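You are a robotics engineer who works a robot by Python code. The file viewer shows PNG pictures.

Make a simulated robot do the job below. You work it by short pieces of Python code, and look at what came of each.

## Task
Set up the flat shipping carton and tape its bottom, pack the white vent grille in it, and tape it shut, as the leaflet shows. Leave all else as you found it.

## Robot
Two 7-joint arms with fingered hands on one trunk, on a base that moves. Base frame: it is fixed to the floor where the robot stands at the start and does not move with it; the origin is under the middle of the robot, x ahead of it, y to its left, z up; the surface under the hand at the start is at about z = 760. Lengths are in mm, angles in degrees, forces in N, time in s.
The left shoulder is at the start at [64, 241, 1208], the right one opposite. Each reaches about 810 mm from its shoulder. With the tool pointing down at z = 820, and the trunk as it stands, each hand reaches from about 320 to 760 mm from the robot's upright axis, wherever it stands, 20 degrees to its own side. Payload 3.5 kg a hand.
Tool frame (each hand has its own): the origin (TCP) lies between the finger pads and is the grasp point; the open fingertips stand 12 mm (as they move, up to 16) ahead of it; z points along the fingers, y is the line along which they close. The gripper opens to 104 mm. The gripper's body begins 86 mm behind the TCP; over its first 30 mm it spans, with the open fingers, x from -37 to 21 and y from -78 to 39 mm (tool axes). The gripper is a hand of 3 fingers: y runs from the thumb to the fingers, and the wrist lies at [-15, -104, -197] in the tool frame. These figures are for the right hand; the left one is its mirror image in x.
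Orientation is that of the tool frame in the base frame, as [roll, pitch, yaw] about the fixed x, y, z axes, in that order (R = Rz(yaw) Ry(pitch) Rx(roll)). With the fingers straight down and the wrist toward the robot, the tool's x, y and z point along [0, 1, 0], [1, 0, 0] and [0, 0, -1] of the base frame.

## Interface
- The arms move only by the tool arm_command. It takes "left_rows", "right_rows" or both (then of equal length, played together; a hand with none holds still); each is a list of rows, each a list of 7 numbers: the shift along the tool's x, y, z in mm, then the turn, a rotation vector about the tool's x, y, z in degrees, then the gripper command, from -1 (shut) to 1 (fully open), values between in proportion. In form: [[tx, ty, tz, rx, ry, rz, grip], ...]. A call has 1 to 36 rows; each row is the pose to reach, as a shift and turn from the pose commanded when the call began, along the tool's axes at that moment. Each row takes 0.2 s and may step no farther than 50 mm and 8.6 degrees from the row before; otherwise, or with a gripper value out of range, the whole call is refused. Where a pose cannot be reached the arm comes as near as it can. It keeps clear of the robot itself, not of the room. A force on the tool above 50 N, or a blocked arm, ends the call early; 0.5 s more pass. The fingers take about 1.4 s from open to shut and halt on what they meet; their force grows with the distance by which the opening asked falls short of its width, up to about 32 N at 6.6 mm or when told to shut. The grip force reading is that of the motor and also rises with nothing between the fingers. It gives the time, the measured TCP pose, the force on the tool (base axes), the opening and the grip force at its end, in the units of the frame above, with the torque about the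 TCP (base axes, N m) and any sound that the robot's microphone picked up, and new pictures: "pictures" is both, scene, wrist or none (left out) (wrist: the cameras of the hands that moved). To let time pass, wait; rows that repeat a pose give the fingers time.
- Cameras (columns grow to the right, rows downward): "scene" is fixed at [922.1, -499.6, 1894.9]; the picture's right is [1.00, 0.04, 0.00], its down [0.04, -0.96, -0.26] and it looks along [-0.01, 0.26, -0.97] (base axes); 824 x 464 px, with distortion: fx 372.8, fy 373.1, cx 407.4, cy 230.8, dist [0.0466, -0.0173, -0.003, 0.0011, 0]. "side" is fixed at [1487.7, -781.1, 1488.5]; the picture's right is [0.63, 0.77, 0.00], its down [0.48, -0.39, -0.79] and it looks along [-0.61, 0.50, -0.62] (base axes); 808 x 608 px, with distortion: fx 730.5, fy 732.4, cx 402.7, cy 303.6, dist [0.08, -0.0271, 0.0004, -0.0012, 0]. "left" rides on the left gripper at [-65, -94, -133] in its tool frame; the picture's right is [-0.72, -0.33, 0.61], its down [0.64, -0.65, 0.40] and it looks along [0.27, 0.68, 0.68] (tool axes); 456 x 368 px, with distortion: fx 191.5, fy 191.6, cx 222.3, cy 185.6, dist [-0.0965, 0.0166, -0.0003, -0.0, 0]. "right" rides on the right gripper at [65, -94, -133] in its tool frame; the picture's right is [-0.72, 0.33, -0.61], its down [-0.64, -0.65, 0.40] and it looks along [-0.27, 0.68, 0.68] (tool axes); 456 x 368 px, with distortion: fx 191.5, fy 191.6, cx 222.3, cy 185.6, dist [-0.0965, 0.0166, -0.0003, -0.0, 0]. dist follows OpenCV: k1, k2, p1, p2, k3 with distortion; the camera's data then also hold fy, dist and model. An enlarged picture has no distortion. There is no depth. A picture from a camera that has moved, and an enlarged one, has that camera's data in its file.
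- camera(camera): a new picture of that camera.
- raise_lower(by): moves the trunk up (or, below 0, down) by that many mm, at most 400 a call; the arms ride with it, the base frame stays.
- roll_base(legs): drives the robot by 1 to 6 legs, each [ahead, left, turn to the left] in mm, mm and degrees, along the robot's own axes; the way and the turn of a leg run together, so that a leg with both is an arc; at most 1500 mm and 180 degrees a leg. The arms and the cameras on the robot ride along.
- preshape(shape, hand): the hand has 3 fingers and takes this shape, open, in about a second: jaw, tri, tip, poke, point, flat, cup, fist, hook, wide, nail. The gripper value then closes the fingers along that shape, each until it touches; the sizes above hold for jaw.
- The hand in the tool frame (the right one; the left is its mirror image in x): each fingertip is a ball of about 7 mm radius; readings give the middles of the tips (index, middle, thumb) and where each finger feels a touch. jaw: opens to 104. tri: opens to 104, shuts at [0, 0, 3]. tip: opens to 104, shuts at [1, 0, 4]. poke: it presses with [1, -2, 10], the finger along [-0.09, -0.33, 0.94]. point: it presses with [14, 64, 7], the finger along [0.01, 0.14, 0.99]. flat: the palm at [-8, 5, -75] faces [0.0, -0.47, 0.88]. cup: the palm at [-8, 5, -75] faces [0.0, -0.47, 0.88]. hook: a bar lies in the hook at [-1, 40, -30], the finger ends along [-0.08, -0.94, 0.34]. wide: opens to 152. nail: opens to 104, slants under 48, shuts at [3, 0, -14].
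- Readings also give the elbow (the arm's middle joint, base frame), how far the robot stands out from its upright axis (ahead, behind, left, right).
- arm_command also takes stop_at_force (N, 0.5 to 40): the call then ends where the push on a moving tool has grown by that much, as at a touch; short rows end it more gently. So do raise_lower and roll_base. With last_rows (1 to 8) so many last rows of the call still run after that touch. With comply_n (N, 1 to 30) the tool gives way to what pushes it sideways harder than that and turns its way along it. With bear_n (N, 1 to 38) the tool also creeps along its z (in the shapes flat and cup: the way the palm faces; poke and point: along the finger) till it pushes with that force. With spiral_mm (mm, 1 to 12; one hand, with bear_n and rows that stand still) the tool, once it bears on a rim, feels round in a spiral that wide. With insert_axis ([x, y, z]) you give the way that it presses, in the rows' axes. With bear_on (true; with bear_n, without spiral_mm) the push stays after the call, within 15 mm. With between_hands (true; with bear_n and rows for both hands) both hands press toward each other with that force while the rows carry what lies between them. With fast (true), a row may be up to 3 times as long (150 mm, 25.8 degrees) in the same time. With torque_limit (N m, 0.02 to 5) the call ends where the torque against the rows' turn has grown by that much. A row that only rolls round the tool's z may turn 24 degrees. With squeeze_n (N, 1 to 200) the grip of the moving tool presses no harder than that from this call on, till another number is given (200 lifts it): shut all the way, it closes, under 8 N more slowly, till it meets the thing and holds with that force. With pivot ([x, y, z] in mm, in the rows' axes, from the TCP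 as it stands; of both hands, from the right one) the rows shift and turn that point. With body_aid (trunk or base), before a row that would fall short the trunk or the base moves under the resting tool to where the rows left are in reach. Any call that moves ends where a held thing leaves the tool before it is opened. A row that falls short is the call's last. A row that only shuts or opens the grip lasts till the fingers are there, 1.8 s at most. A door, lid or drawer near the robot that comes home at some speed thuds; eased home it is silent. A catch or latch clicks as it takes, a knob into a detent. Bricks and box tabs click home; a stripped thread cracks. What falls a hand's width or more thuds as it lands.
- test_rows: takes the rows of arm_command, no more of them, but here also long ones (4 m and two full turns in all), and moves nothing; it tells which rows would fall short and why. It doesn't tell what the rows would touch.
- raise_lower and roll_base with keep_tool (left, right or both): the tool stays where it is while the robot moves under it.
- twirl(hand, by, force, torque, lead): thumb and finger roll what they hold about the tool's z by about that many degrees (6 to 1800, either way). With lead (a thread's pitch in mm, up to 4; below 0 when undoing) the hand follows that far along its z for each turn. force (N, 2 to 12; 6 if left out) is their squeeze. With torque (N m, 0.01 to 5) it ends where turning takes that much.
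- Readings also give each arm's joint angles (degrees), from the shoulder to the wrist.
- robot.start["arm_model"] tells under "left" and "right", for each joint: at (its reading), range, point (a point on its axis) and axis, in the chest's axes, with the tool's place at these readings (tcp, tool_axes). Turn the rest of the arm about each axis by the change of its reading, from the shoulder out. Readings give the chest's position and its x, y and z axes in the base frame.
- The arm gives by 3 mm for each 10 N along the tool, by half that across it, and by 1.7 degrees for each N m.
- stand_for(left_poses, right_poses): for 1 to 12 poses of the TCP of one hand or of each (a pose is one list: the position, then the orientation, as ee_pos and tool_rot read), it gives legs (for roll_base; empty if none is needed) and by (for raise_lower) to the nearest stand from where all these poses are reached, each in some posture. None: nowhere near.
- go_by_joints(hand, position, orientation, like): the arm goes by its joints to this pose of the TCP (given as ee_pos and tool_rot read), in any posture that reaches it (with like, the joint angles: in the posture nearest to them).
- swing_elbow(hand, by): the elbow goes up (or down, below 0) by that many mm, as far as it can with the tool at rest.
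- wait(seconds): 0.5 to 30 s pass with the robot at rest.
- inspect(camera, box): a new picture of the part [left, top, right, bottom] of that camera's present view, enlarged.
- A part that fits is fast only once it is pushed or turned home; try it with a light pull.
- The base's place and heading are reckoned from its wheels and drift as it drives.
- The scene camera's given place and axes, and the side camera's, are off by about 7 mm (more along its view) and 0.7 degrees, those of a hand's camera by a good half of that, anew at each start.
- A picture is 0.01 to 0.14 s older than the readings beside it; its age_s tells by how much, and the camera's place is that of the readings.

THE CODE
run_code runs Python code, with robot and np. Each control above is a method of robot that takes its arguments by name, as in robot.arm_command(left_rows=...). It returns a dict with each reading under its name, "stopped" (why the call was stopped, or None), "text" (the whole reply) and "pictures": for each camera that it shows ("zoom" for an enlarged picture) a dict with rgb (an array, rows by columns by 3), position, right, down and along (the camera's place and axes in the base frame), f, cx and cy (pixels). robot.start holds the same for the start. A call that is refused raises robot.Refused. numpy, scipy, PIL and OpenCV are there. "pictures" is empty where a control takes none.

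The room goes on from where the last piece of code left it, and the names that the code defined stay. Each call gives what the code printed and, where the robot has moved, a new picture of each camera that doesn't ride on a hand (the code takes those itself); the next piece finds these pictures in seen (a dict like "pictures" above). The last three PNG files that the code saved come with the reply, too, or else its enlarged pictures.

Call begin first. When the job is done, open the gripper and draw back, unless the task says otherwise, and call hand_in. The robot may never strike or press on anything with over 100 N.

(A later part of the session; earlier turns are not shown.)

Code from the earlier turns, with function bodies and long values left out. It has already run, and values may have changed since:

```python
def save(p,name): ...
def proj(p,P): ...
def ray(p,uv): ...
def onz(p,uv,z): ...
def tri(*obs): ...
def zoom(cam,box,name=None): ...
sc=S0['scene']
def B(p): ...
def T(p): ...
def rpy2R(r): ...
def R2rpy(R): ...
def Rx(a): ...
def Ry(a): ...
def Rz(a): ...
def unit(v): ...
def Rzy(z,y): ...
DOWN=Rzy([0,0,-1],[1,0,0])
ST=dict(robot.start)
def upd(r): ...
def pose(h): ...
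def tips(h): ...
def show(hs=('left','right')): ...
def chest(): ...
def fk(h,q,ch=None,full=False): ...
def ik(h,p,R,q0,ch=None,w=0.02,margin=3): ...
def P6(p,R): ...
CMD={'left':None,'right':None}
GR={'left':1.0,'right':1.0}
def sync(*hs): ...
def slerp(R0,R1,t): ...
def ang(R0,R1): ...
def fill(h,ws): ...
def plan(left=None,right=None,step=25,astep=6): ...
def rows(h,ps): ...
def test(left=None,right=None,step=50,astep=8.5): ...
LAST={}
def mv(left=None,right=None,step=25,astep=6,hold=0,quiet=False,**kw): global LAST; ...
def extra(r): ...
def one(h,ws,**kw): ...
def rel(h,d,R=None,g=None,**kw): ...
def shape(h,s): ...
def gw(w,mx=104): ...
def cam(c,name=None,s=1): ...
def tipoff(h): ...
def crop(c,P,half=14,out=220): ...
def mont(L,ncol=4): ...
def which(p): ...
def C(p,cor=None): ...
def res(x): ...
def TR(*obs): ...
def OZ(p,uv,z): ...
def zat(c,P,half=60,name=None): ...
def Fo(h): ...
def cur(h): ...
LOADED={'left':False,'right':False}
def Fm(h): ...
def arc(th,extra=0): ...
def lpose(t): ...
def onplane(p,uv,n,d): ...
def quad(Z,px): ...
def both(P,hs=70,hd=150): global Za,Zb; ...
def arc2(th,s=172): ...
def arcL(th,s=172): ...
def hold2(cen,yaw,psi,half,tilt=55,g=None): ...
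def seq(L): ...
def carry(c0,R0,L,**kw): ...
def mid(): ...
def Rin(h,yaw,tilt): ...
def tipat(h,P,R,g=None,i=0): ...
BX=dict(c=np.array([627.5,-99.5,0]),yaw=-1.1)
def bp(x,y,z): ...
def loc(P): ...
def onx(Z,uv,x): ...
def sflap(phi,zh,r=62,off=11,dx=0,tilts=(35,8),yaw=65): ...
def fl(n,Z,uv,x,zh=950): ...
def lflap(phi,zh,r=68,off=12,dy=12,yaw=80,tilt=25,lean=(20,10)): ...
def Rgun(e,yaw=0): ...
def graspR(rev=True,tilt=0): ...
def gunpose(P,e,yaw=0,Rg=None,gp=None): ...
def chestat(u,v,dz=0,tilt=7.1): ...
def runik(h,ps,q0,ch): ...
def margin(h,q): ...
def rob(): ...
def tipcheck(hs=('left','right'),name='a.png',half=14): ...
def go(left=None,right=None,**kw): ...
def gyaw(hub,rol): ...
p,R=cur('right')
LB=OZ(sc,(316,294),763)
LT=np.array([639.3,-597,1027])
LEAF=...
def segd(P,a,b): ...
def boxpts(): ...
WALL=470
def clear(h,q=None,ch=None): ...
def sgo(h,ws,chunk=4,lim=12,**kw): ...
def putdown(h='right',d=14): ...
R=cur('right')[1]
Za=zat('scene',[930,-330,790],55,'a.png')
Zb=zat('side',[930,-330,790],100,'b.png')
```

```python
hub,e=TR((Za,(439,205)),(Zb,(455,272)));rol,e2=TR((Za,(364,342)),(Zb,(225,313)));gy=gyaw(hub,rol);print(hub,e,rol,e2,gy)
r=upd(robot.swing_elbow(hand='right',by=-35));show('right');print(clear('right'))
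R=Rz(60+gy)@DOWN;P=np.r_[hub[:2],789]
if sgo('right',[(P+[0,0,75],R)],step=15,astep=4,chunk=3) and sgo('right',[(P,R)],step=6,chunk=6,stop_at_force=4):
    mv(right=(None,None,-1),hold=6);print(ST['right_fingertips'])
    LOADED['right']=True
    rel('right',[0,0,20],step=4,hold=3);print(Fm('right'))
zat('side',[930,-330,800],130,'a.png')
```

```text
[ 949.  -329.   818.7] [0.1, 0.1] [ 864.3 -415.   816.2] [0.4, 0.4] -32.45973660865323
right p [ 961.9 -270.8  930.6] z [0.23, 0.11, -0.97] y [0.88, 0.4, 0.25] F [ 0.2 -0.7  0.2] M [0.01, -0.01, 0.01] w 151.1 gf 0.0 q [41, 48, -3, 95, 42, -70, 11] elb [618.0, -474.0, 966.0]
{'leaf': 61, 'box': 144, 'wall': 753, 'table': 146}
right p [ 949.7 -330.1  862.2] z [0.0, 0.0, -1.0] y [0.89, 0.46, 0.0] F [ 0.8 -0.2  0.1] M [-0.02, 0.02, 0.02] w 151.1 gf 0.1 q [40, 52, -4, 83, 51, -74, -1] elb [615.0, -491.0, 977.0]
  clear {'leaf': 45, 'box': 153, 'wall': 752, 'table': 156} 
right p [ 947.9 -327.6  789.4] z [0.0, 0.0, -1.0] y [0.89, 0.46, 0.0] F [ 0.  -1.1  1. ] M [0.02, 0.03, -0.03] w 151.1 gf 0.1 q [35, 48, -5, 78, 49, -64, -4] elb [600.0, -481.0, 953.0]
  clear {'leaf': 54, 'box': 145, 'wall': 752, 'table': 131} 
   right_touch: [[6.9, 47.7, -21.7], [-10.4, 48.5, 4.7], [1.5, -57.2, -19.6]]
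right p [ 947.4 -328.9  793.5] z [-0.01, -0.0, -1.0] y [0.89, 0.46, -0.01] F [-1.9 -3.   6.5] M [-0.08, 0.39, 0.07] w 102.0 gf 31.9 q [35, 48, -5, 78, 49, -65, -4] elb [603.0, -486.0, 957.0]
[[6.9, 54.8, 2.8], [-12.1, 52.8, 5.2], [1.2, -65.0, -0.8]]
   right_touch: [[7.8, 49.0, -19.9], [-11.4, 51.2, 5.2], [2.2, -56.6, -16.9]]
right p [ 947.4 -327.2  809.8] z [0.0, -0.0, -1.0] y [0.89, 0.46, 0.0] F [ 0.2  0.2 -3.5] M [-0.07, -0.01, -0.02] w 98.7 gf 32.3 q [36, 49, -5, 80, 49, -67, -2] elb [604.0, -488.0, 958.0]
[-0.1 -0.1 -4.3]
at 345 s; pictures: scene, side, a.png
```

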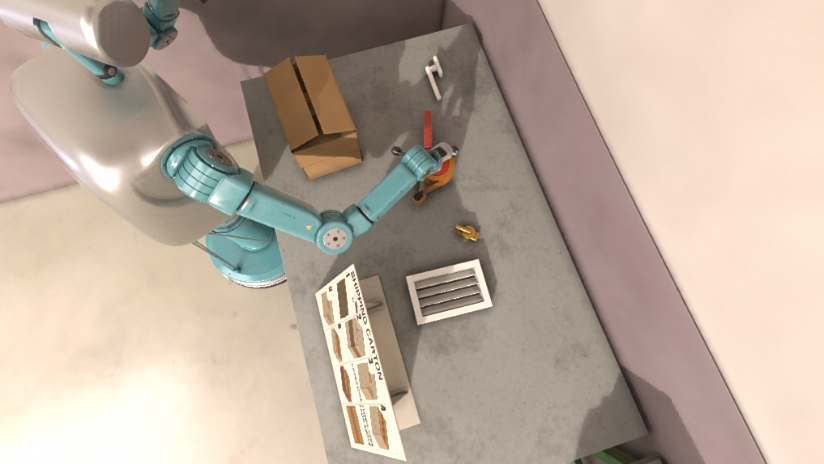

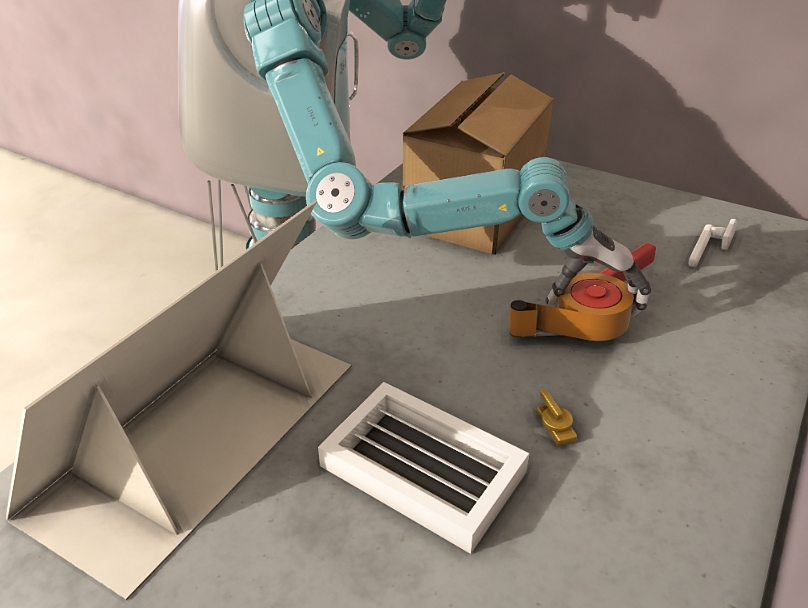

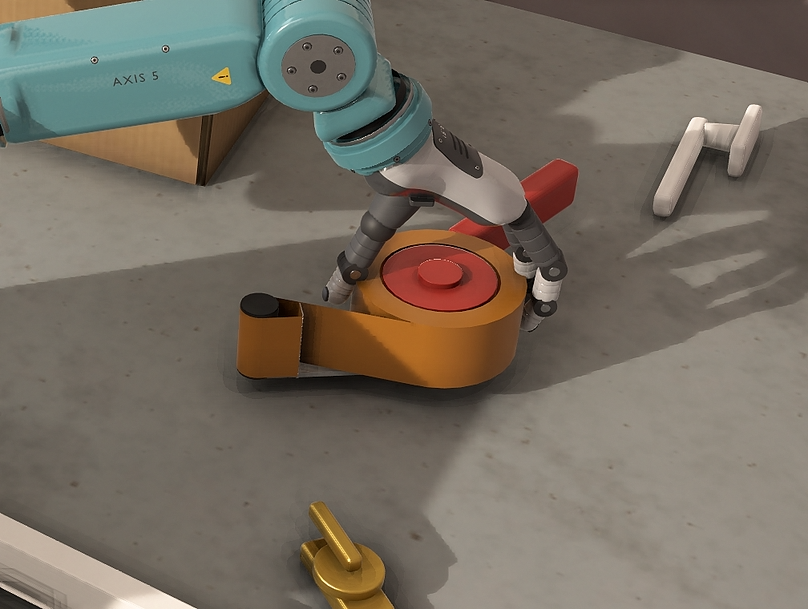

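```python
R0=cur('right')[1]
ok=sgo('right',[([945,-325,822],R0),([925,-320,822],Rz(-36)@R0),([897,-315,820],Rz(-72)@R0)],step=15,astep=4,chunk=3)
if ok:
    rel('right',[0,0,-18],step=4,quiet=True);putdown(d=16)
zat('side',[900,-330,800],130,'a.png')
```

```text
right p [ 898.5 -315.9  818.8] z [0.0, -0.0, -1.0] y [0.72, -0.7, 0.0] F [-0.3 -0.1 -4.6] M [-0.04, 0.01, 0.0] w 99.1 gf 31.7 q [39, 32, -9, 94, -2, -107, 69] elb [602.0, -406.0, 917.0]
  clear {'leaf': 130, 'box': 36, 'wall': 674, 'table': 92} right_touch: [[7.9, 49.4, -20.1], [-9.5, 51.4, 4.9], [2.0, -56.4, -16.7]]
right p [ 897.7 -315.7  798.8] z [-0.01, -0.0, -1.0] y [0.72, -0.69, -0.0] F [-1.3 -0.2 -2.2] M [0.06, 0.13, -0.01] w 99.1 gf 32.3 q [38, 31, -9, 92, -3, -105, 70] elb [595.0, -409.0, 908.0]
  STOPPED: stopped in row 4 (right hand): the force on the tool changed by as much as was asked; the commanded pose now lies on the row's line, as far along as the tool got
151.7
at 357 s; pictures: scene, side, a.png
```

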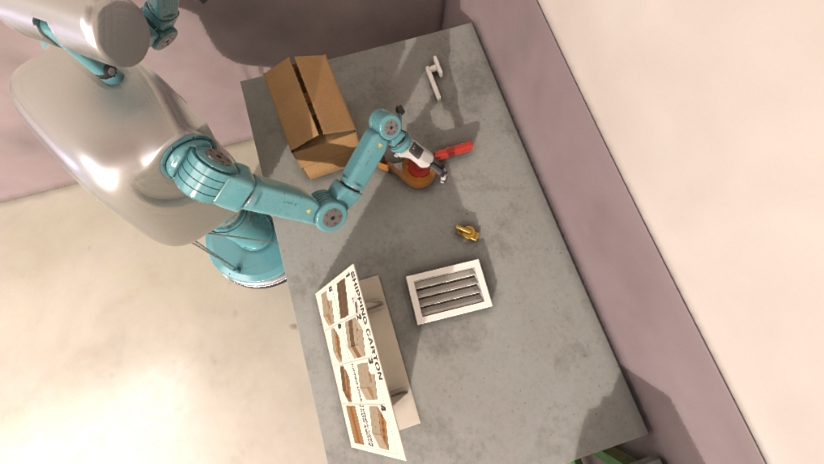

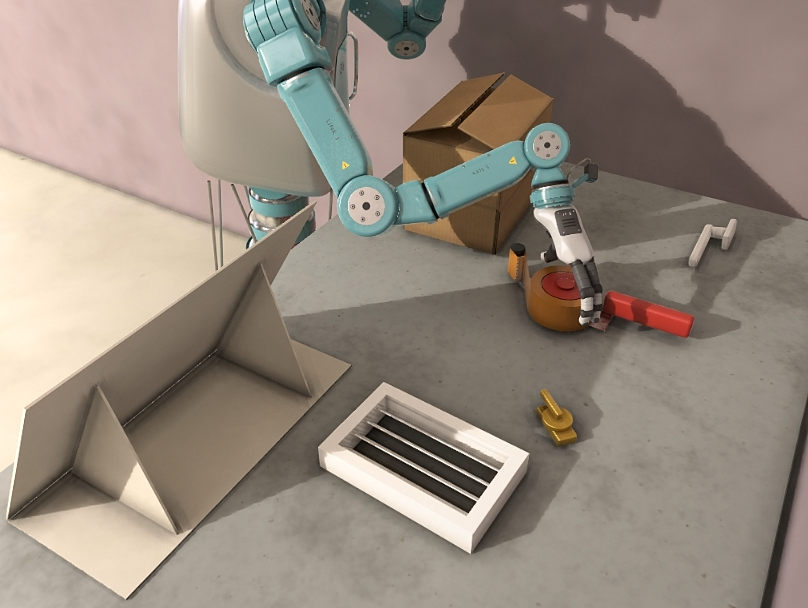

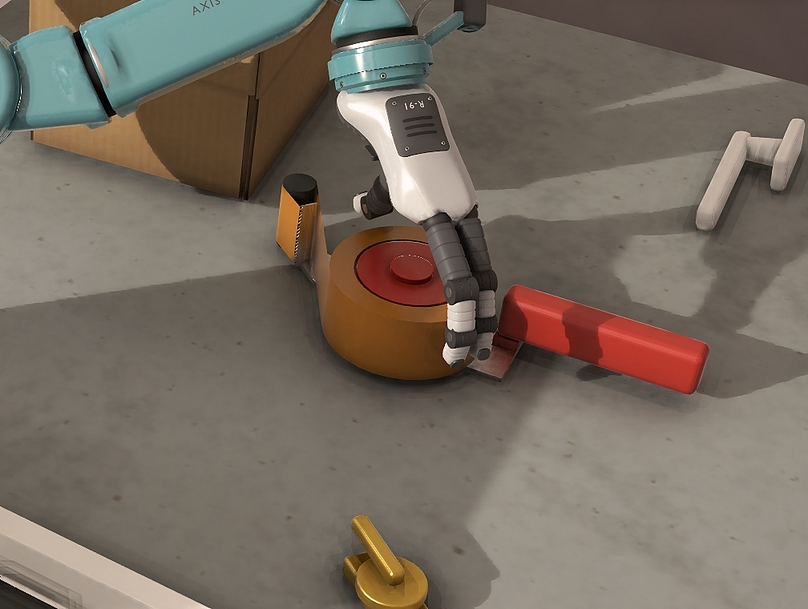

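```python
R=pose('right')[1]
sgo('right',[([897,-315,880],R),([930,-290,930],Rz(15)@DOWN),([900,-200,950],Rz(80)@DOWN)],step=15,astep=5,chunk=3)
Za=zat('scene',[890,-300,790],55,'a.png');Zb=zat('side',[890,-300,790],100,'b.png')
def gR(ya): return Rzy([0,0,-1],[np.cos(np.radians(ya)),np.sin(np.radians(ya)),0])
Hh=np.array([-118,25.7,0])
for top in(954,865):
  for du,dv,yaw in[(570,-185,0),(570,-140,0),(570,-140,-5),(600,-120,-5),(540,-120,0),(600,-160,-10)]:
    c=np.array([du,dv,0.]);Y=Rz(yaw)
    ps=[gunpose(c+Y@[0,y,top+z],e,yaw,gR(305),Hh) for y,z,e in[(-146,-50,125),(-133,12,115),(0,12,90),(133,12,55),(146,-50,48),(146,-55,70)]]
    o=runik('right',ps,[30,50,-30,90,60,-20,-60],chestat(0,0))
    pl=[(c+Y@[0,80,top+12],Y@Rx(-35)@DOWN),(c+Y@[-70,105,top+12],Y@Rin('left',25,40))]
    ol=runik('left',pl,[40,10,-30,90,40,-50,30],chestat(0,0))
    print(top,du,dv,yaw,'R',[(round(e),round(margin('right',q))) for q,e,_,_ in o],'L',[(round(e),round(margin('left',q))) for q,e,_,_ in ol],np.round(o[0][2]),np.round(o[4][2]),np.round(o[4][0]))
```

```text
right p [ 900.6 -200.3  948.9] z [0.01, 0.0, -1.0] y [0.18, 0.98, 0.0] F [-1.1  0.2  1.1] M [0.03, 0.01, -0.03] w 151.7 gf 0.0 q [64, 35, -5, 74, 62, -102, -44] elb [668.0, -384.0, 1002.0]
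  clear {'leaf': 155, 'box': 91, 'wall': 726, 'table': 178} 
954 570 -185 0 R [(0, 59), (0, 43), (0, 18), (0, 31), (0, 32), (0, 30)] L [(0, 16), (0, 31)] [ 121. -526. 1124.] [ 355. -267. 1128.] [ 82.  10. -92. 102.  20. -83. -77.]
954 570 -140 0 R [(0, 51), (0, 36), (0, 17), (0, 30), (0, 25), (0, 36)] L [(0, 22), (0, 25)] [ 122. -524. 1117.] [ 356. -222. 1127.] [ 82.   2. -92.  94.  21. -83. -77.]
954 570 -140 -5 R [(0, 42), (0, 28), (0, 16), (0, 23), (0, 20), (0, 33)] L [(0, 24), (0, 27)] [  99. -528. 1118.] [ 331. -196. 1071.] [ 69.  -3. -76.  86.   7. -88. -91.]
954 600 -120 -5 R [(0, 45), (0, 32), (0, 23), (0, 23), (0, 16), (0, 31)] L [(0, 25), (0, 31)] [ 122. -517. 1097.] [ 342. -175. 1105.] [ 76.  -7. -82.  74.  14. -80. -87.]
954 540 -120 0 R [(0, 42), (0, 27), (0, 11), (0, 20), (0, 21), (0, 33)] L [(0, 26), (0, 18)] [ 102. -530. 1125.] [ 336. -200. 1079.] [ 71.  -2. -83.  96.  11. -91. -85.]
954 600 -160 -10 R [(0, 43), (0, 29), (0, 21), (0, 24), (0, 18), (0, 31)] L [(0, 20), (0, 36)] [  95. -524. 1104.] [ 331. -186. 1074.] [ 69.  -5. -71.  75.   5. -83. -94.]
865 570 -185 0 R [(0, 66), (0, 52), (0, 24), (0, 36), (0, 32), (0, 38)] L [(0, 16), (0, 27)] [ 144. -499. 1071.] [ 317. -262. 1041.] [ 63.   9. -86.  94.   4. -77. -84.]
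865 570 -140 0 R [(0, 67), (0, 45), (0, 24), (0, 31), (0, 24), (0, 38)] L [(0, 22), (0, 32)] [ 139. -497. 1065.] [ 311. -216. 1034.] [ 61.   1. -84.  85.   1. -77. -86.]
865 570 -140 -5 R [(0, 58), (0, 38), (0, 22), (0, 24), (0, 18), (0, 31)] L [(0, 23), (0, 33)] [ 112. -503. 1063.] [ 288. -186. 1010.] [ 54.  -5. -72.  78.  -8. -77. -93.]
865 600 -120 -5 R [(0, 61), (0, 41), (0, 29), (0, 21), (0, 13), (0, 28)] L [(0, 24), (0, 34)] [ 136. -490. 1051.] [ 303. -160. 1039.] [ 60. -10. -75.  64.  -2. -71. -90.]
865 540 -120 0 R [(0, 57), (0, 37), (0, 17), (0, 25), (0, 20), (0, 33)] L [(0, 26), (0, 31)] [ 115. -505. 1069.] [ 282. -195. 1002.] [ 53.  -3. -78.  87.  -7. -81. -92.]
865 600 -160 -10 R [(0, 58), (0, 39), (0, 27), (0, 22), (0, 15), (0, 28)] L [(0, 19), (0, 31)] [ 109. -499. 1055.] [ 295. -171. 1024.] [ 56.  -8. -67.  65.  -8. -71. -94.]
at 369 s; pictures: scene, side, a.png, b.png
```

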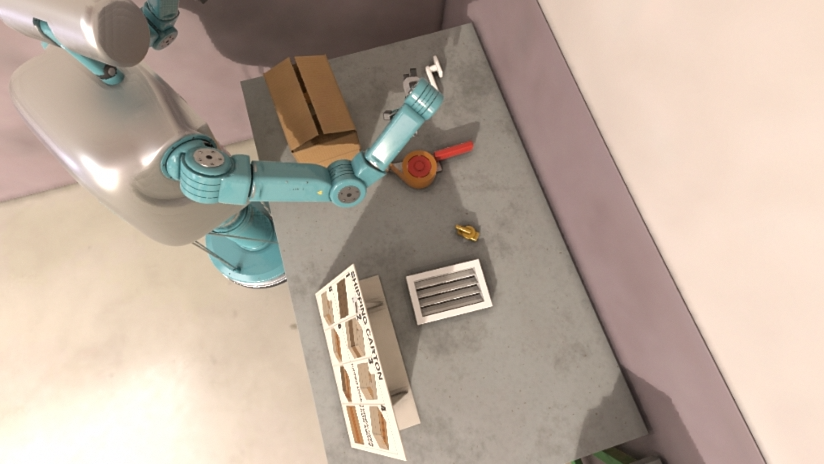

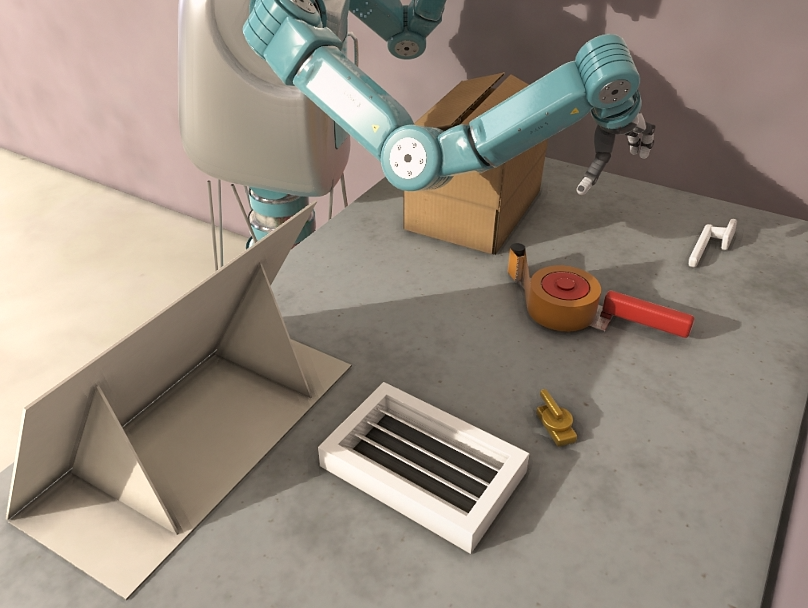

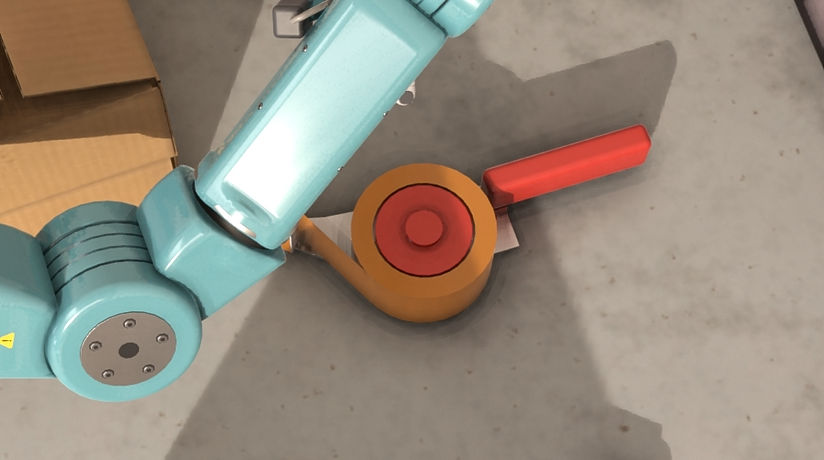

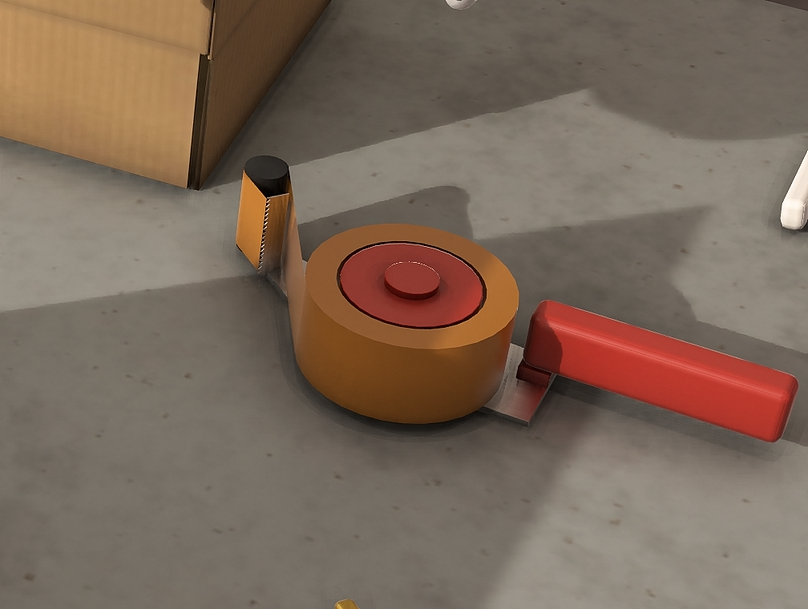

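```python
hub,e=TR((Za,(424,228)),(Zb,(412,277)));rol=OZ(Zb,(266,167),816.1);gy=gyaw(hub,rol);print(hub,e,rol,gy,np.linalg.norm((hub-rol)[:2]))
PARK=(hub.copy(),rol.copy(),gy)
R=Rz(215+gy)@DOWN;P=np.r_[hub[:2],790]+4.5*R[:,1]
if sgo('right',[(P+[0,0,75],R)],step=15,astep=4,chunk=3) and sgo('right',[(P,R)],step=6,chunk=6,stop_at_force=4):
    mv(right=(None,None,-1),hold=6);print(ST['right_fingertips'])
    LOADED['right']=True
    rel('right',[0,0,25],step=4,hold=3);print(Fm('right'),ST['right_fingertips'])
zat('side',[890,-300,810],130,'a.png');cam('right','b.png',2)
```

```text
[ 893.9 -314.4  818.7] [0.2, 0.2] [ 787.3 -256.7  816.1] -106.30802347181636 121.23283673044867
right p [ 893.  -309.7  867.3] z [-0.0, 0.0, -1.0] y [-0.32, 0.95, 0.0] F [-1.1  0.1 -0.6] M [-0.02, -0.02, 0.01] w 151.7 gf 0.1 q [63, 44, -10, 50, 73, -108, -89] elb [666.0, -427.0, 1017.0]
  clear {'leaf': 109, 'box': 131, 'wall': 755, 'table': 195} 
right p [ 890.3 -311.8  789.9] z [-0.0, -0.01, -1.0] y [-0.32, 0.95, -0.01] F [ 1.  -1.4  4.1] M [-0.15, -0.02, 0.05] w 151.7 gf 0.0 q [59, 41, -11, 42, 71, -100, -98] elb [656.0, -417.0, 996.0]
  clear {'leaf': 118, 'box': 120, 'wall': 755, 'table': 173} right_touch: [-, -, [0.0, -58.9, -22.6]]
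   right_touch: [[6.8, 46.5, -23.8], [-9.1, 48.2, 4.1], [0.8, -59.6, -22.8]]
right p [ 890.6 -311.4  790.4] z [0.0, -0.01, -1.0] y [-0.32, 0.95, -0.01] F [-0.5 -0.9  5. ] M [-0.17, -0.05, -0.01] w 125.6 gf 5.0 q [59, 41, -11, 42, 71, -100, -98] elb [662.0, -417.0, 995.0]
[[7.2, 58.8, 2.3], [-11.3, 52.9, 4.6], [-0.1, -84.2, -16.4]]
   right_touch: [[4.8, 28.0, 5.2], [-10.0, 27.5, 4.9], [-2.3, -56.0, 8.1]] | stopped in row 10 (right hand): the held thing left the tool; the commanded pose is now the measured one
right p [ 890.6 -309.8  819. ] z [0.0, -0.01, -1.0] y [-0.32, 0.95, -0.01] F [-2.9  1.9  6.4] M [-0.17, -0.09, -0.02] w 66.3 gf 15.8 q [60, 42, -10, 46, 72, -103, -94] elb [659.0, -424.0, 1000.0]
  STOPPED: stopped in row 10 (right hand): the held thing left the tool; the commanded pose is now the measured one
[-0.1  0.2  0.8] [[6.1, 32.3, 4.0], [-11.2, 32.4, 2.5], [1.4, -54.6, 2.1]]
at 382 s; pictures: scene, side, a.png, b.png
```

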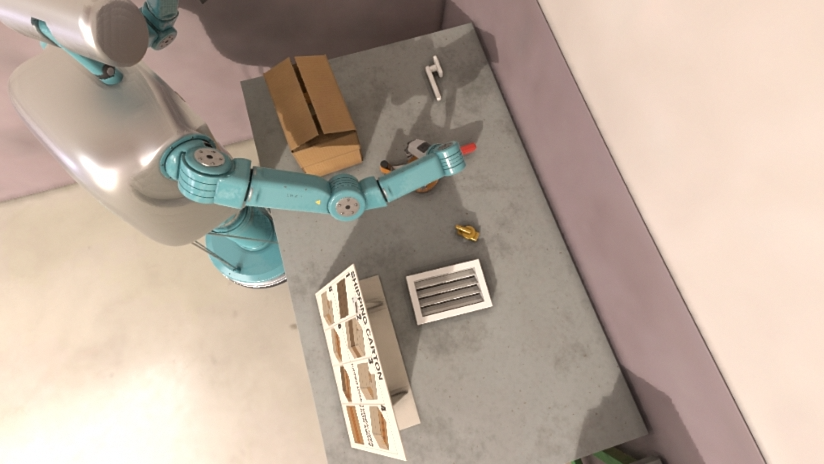

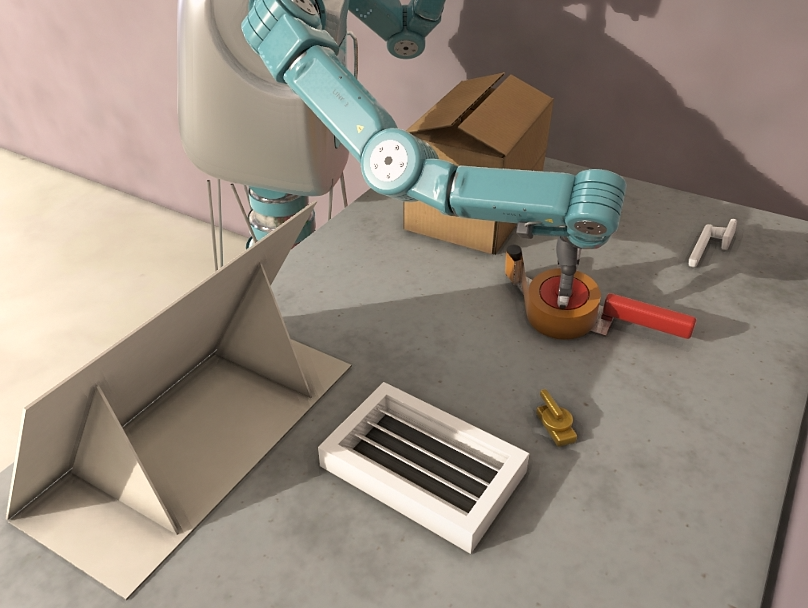

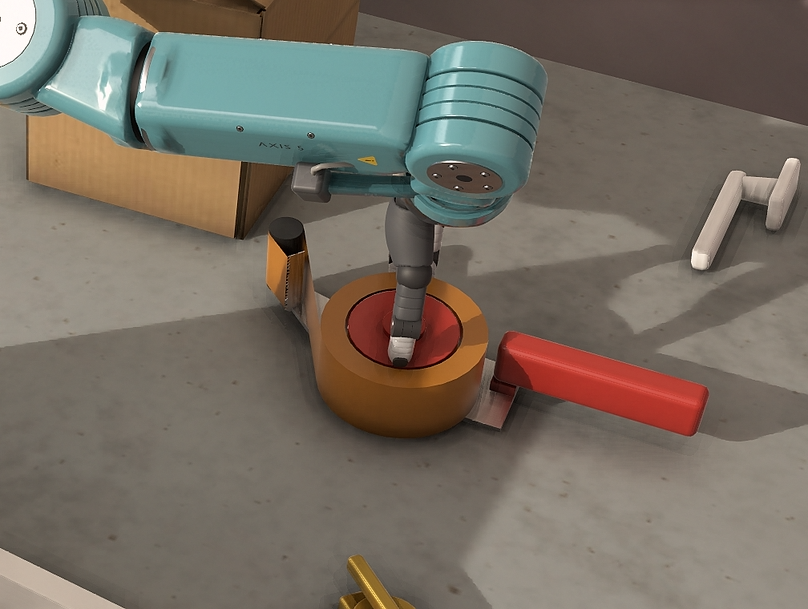

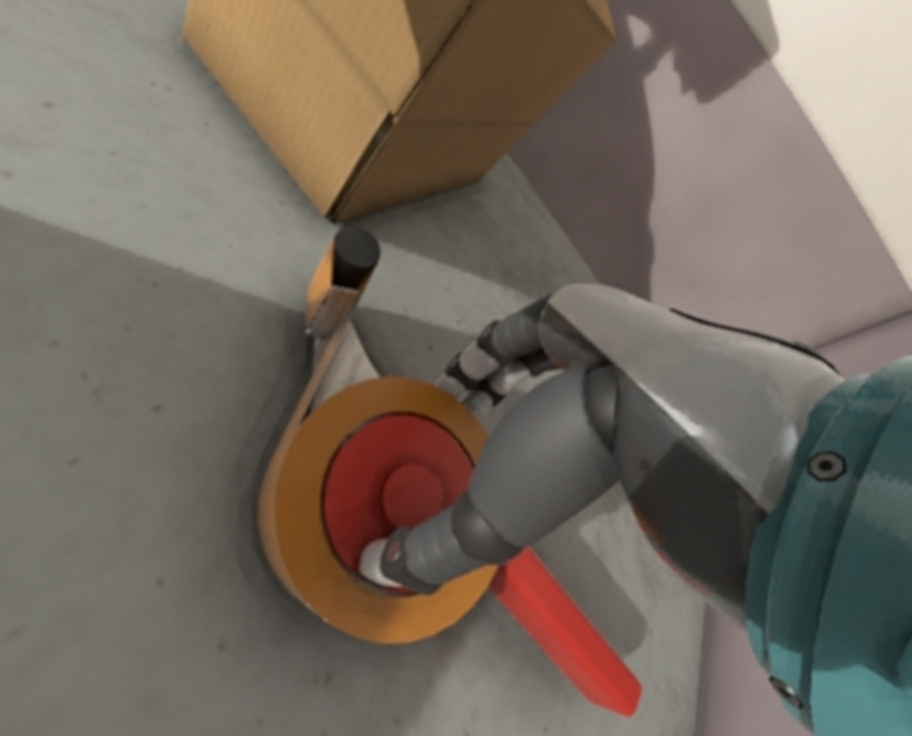

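```python
LOADED['right']=False;sync()
GR['right']=1
rel('right',[0,0,25],g=1,step=5,hold=6)
sgo('right',[([900,-300,900],R),([890,-200,950],Rz(80)@DOWN)],step=15,astep=5,chunk=3)
Za=zat('scene',[890,-300,790],55,'a.png');Zb=zat('side',[890,-300,790],100,'b.png')
```

```text
right p [ 893.2 -311.5  838.9] z [0.0, -0.01, -1.0] y [-0.32, 0.95, -0.01] F [-0.4 -0.4  0.5] M [0.02, 0.03, 0.0] w 150.9 gf 0.1 q [61, 43, -10, 48, 72, -105, -92] elb [659.0, -427.0, 1008.0]
right p [ 888.2 -199.7  949.5] z [-0.0, -0.01, -1.0] y [0.17, 0.99, -0.01] F [-0.5 -0.2 -0.8] M [-0.0, -0.01, 0.0] w 150.9 gf 0.1 q [64, 42, -15, 78, 72, -96, -39] elb [667.0, -416.0, 1013.0]
  clear {'leaf': 121, 'box': 122, 'wall': 726, 'table': 190}
at 389 s; pictures: scene, side, a.png, b.png
```

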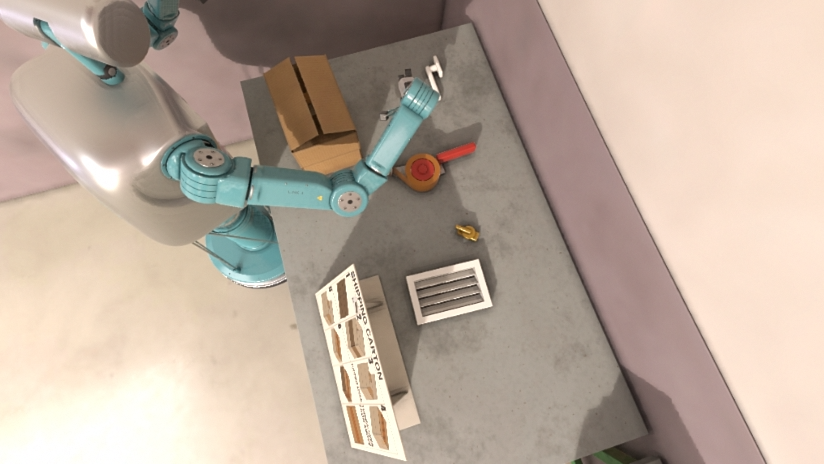

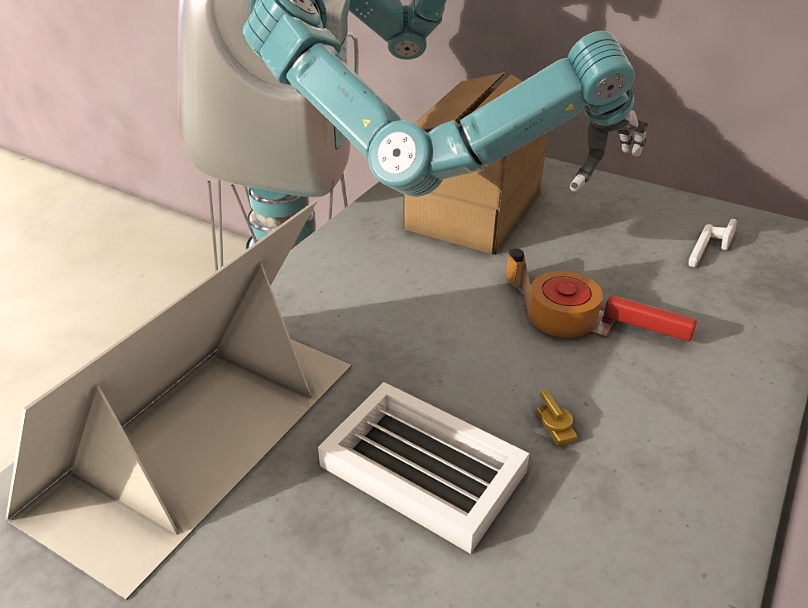

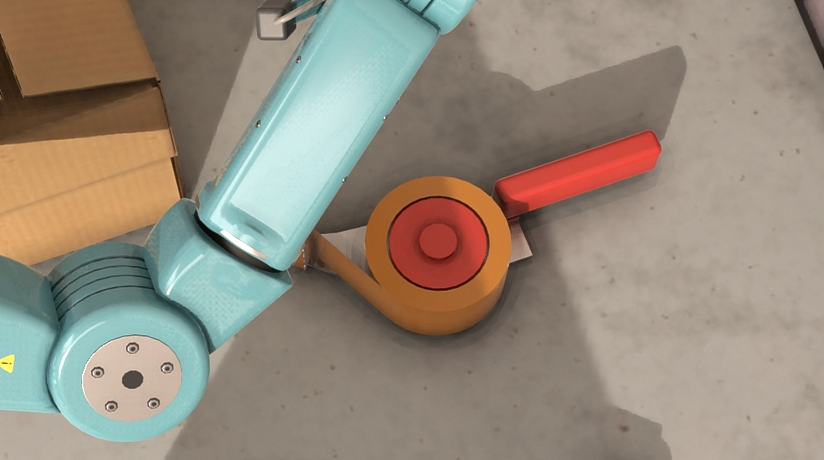

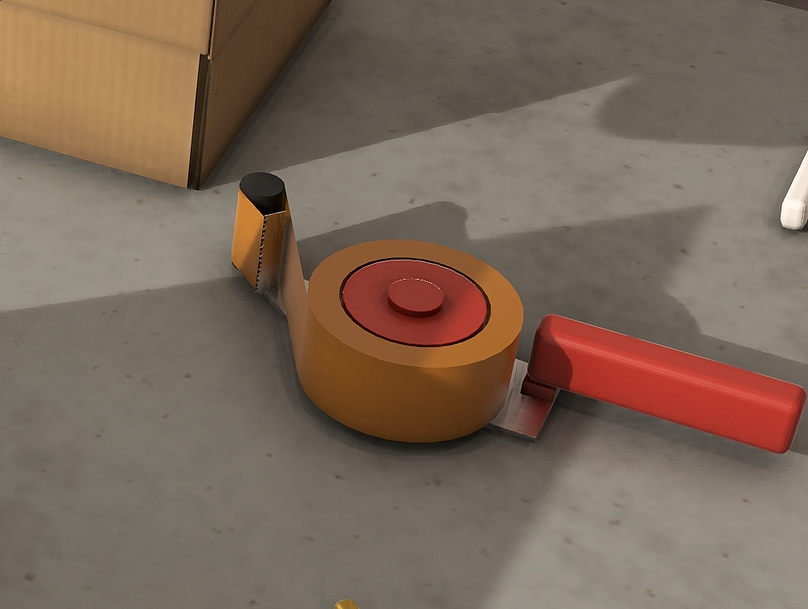

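```python
hub,e=TR((Za,(438,241)),(Zb,(415,294)));rol=OZ(Zb,(262,185),816.1);gy=gyaw(hub,rol);print(hub,e,rol,gy,np.linalg.norm((hub-rol)[:2]))
def pickgun(hub,gy,ya=305,tilt=6):
    R=Rz(ya-90+gy)@Ry(-tilt)@DOWN;P=np.r_[hub[:2],792]-2*unit(R[:,1]*[1,1,0])
    if not sgo('right',[(P-75*R[:,2],R)],step=15,astep=4,chunk=3):return False
    go(right=(P-25*R[:,2],R),step=8,quiet=True)
    go(right=(P,R),step=4,stop_at_force=4,hold=1)
    if LAST['stopped'] or 'touch' in extra(LAST):return False
    mv(right=(None,None,-1),hold=6);print(ST['right_fingertips'])
    return 96<ST['right_gripper_width']<110 and ST['right_grip_force']>28
ok=pickgun(hub,gy);print(ok)
if ok:
    LOADED['right']=True
    rel('right',[0,0,25],step=4,hold=3);print(Fm('right'),ST['right_fingertips'])
zat('side',[890,-300,810],130,'a.png');cam('right','b.png',2)
```

```text
[ 900.6 -327.3  818.8] [0.1, 0.1] [ 792.7 -273.9  816.1] -104.17956874989515 120.38116132890138
right p [ 903.1 -335.4  866.4] z [-0.04, 0.1, -0.99] y [-0.35, 0.93, 0.11] F [0.9 0.1 0. ] M [0.02, -0.01, 0.0] w 150.9 gf 0.1 q [75, 45, -19, 27, 78, -108, -104] elb [682.0, -418.0, 1058.0]
  clear {'leaf': 123, 'box': 137, 'wall': 753, 'table': 235} 
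NOT MOVED: right hand would fall short: row 1 (row 1: the arm is stretched; short by 13.0 mm and 0.0 degrees; the last pose is in reach with the trunk moved by -150.0 mm; with body_aid the robot looks for a place from which the rows are in reach)
NOT MOVED: right hand would fall short: row 2 (row 2: the arm is stretched; short by 31.0 mm and 0.0 degrees; the last pose is in reach with the trunk moved by -150.0 mm; with body_aid the robot looks for a place from which the rows are in reach)
right p [ 903.4 -335.3  866.6] z [-0.04, 0.1, -0.99] y [-0.35, 0.93, 0.11] F [-0.  -0.1  0.5] M [-0.03, -0.01, 0.0] w 20.3 gf 7.8 q [75, 45, -19, 28, 78, -108, -104] elb [685.0, -420.0, 1054.0]
[[6.5, 56.0, 3.8], [-11.0, 2.8, 3.5], [-0.7, -6.6, 4.2]]
False
at 402 s; pictures: scene, side, a.png, b.png
```

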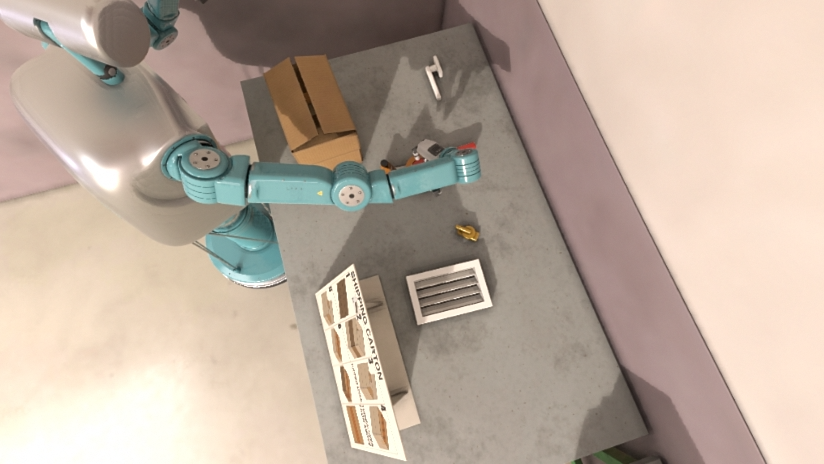

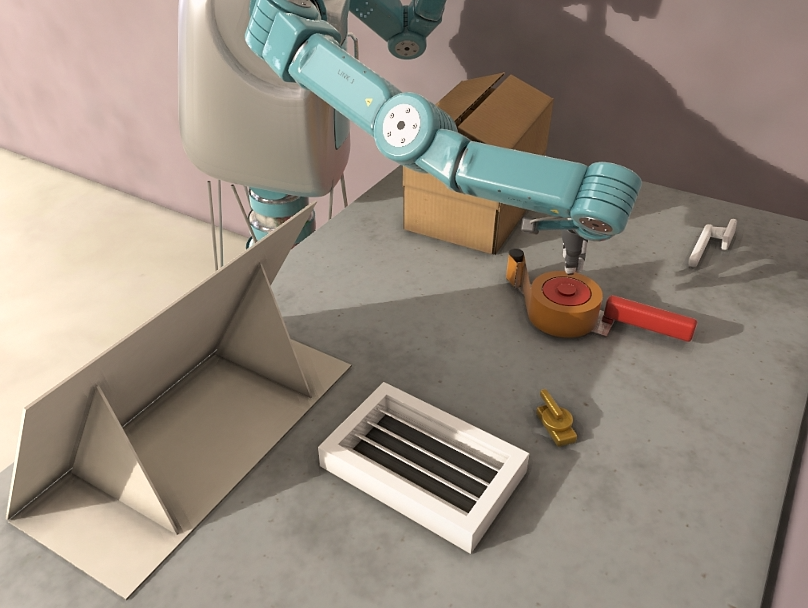

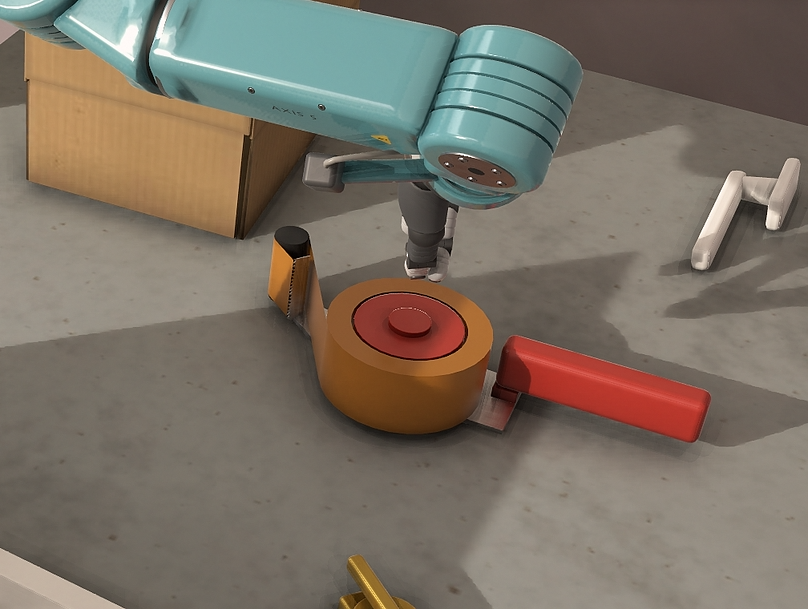

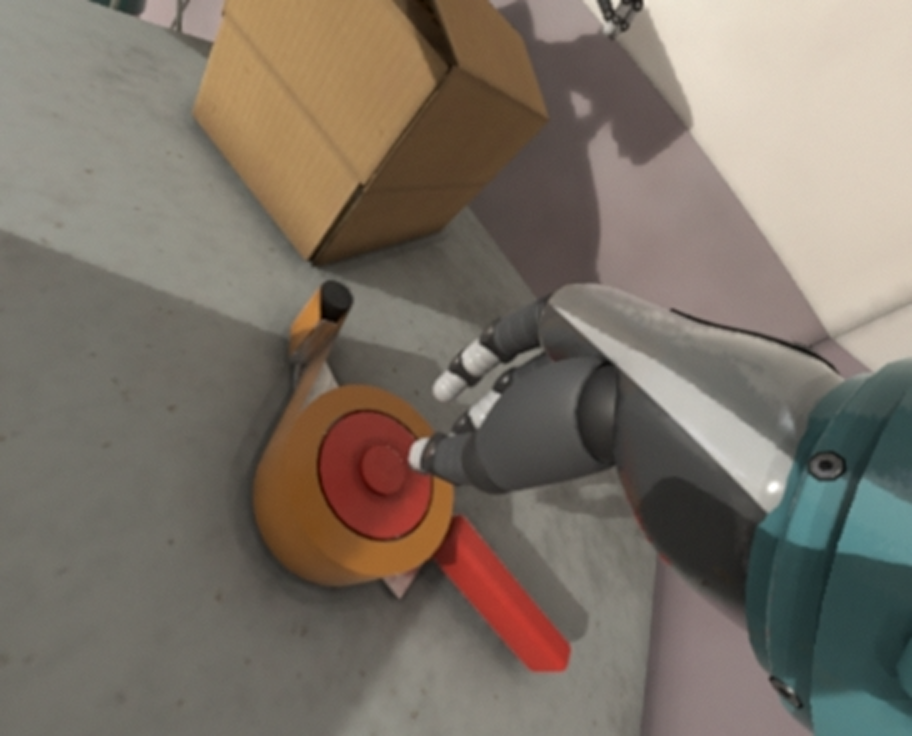

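```python
mv(right=(None,None,1),hold=8,quiet=True);print(ST['right_fingertips'])
for ya,tl,sd_ in[(300,0,0),(295,0,0),(290,0,0),(290,5,0),(285,5,0),(300,4,8),(295,4,6)]:
    R=Rz(ya-90+gy)@Rx(sd_)@Ry(-tl)@DOWN;P=np.r_[hub[:2],792]
    print(ya,tl,sd_,R[:,2],test(right=[(P-75*R[:,2],R),(P,R)]).split('\n')[0][:110])
```

```text
[[5.6, 81.5, -14.1], [-11.4, 83.0, -12.9], [0.6, -83.9, -15.4]]
300 0 0 [ 0.  0. -1.] every row is in reach
295 0 0 [ 0.  0. -1.] every row is in reach
290 0 0 [ 0.  0. -1.] every row is in reach
290 5 0 [-0.   0.1 -1. ] every row is in reach
285 5 0 [-0.   0.1 -1. ] every row is in reach
300 4 8 [-0.2  0.  -1. ] right hand would fall short: row 1, 2, 3, 4 (row 1: the arm is stretched; short by 4.0 mm and 2.0 degrees; the
295 4 6 [-0.1  0.  -1. ] right hand would fall short: row 4 (row 4: the arm is stretched; short by 25.0 mm and 0.0 degrees; the last po
at 406 s; pictures: scene, side
```

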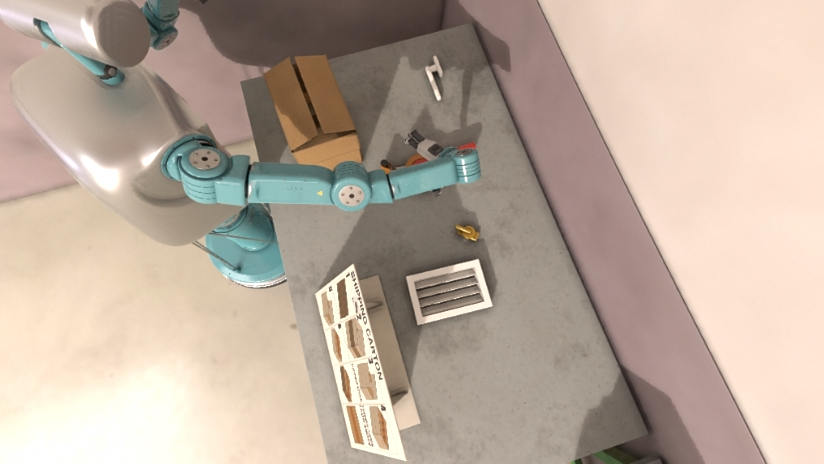

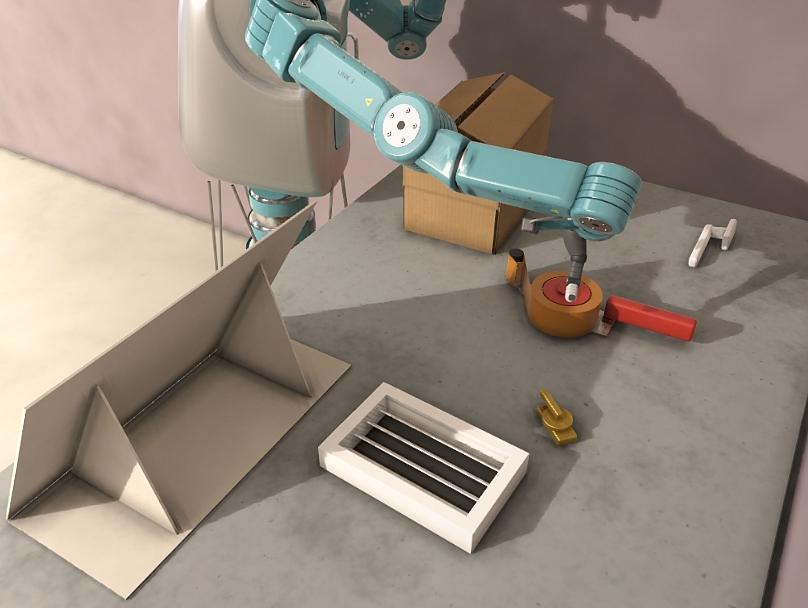

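```python
def pickgun(hub,gy,ya=305,tilt=6):
    global GUNREL
    R=Rz(ya-90+gy)@Ry(-tilt)@DOWN;P=np.r_[hub[:2],792]-3*unit(R[:,1]*[1,1,0])
    t=test(right=[(P-75*R[:,2],R),(P,R)])
    if not t.startswith('every'): print(t);return False
    if not sgo('right',[(P-75*R[:,2],R)],step=15,astep=4,chunk=3):return False
    go(right=(P-25*R[:,2],R),step=8,quiet=True)
    go(right=(P,R),step=4,stop_at_force=4,hold=1)
    if LAST['stopped'] or 'touch' in extra(LAST):return False
    mv(right=(None,None,-1),hold=6);print(ST['right_fingertips'])
    return 96<ST['right_gripper_width']<110 and ST['right_grip_force']>28
ok=pickgun(hub,gy,296,2);print(ok)
if ok:
    LOADED['right']=True
    rel('right',[0,0,25],step=4,hold=3);print(Fm('right'),ST['right_fingertips'])
zat('side',[890,-300,810],130,'a.png');cam('right','b.png',2)
```

```text
right p [ 902.9 -333.4  867.8] z [-0.01, 0.03, -1.0] y [-0.21, 0.98, 0.03] F [0.2 0.  0.2] M [0.0, 0.03, 0.01] w 151.8 gf 0.2 q [64, 48, -14, 47, 80, -103, -88] elb [663.0, -446.0, 1028.0]
  clear {'leaf': 90, 'box': 144, 'wall': 753, 'table': 204} 
right p [ 901.5 -331.6  793. ] z [-0.01, 0.04, -1.0] y [-0.2, 0.98, 0.04] F [-0.8 -0.2 -0.8] M [0.01, -0.03, -0.04] w 151.8 gf 0.1 q [60, 45, -14, 39, 79, -96, -96] elb [663.0, -436.0, 1004.0]
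   right_touch: [[7.0, 60.2, -18.8], [-11.0, 57.5, 3.3], [0.7, -46.0, -22.2]]
right p [ 900.5 -330.6  794.2] z [-0.01, 0.03, -1.0] y [-0.2, 0.98, 0.03] F [ 0.4 -1.4  2.4] M [0.12, -0.02, 0.0] w 100.5 gf 32.4 q [60, 45, -14, 39, 78, -96, -96] elb [656.0, -436.0, 1006.0]
[[6.4, 65.0, -2.7], [-11.6, 60.9, 2.8], [0.4, -54.1, 2.2]]
True
   right_touch: [[6.7, 59.7, -16.8], [-10.3, 58.4, 4.4], [0.1, -47.0, -20.6]]
right p [ 901.6 -330.1  817.6] z [-0.01, 0.03, -1.0] y [-0.2, 0.98, 0.03] F [ 1.1  0.6 -4.1] M [-0.04, 0.04, -0.01] w 99.8 gf 32.4 q [60, 46, -14, 43, 79, -98, -92] elb [662.0, -442.0, 1009.0]
[ 0.  -0.2 -4. ] [[6.4, 65.0, -2.7], [-11.1, 62.1, 3.4], [-0.3, -53.5, 2.7]]
at 416 s; pictures: scene, side, a.png, b.png
```

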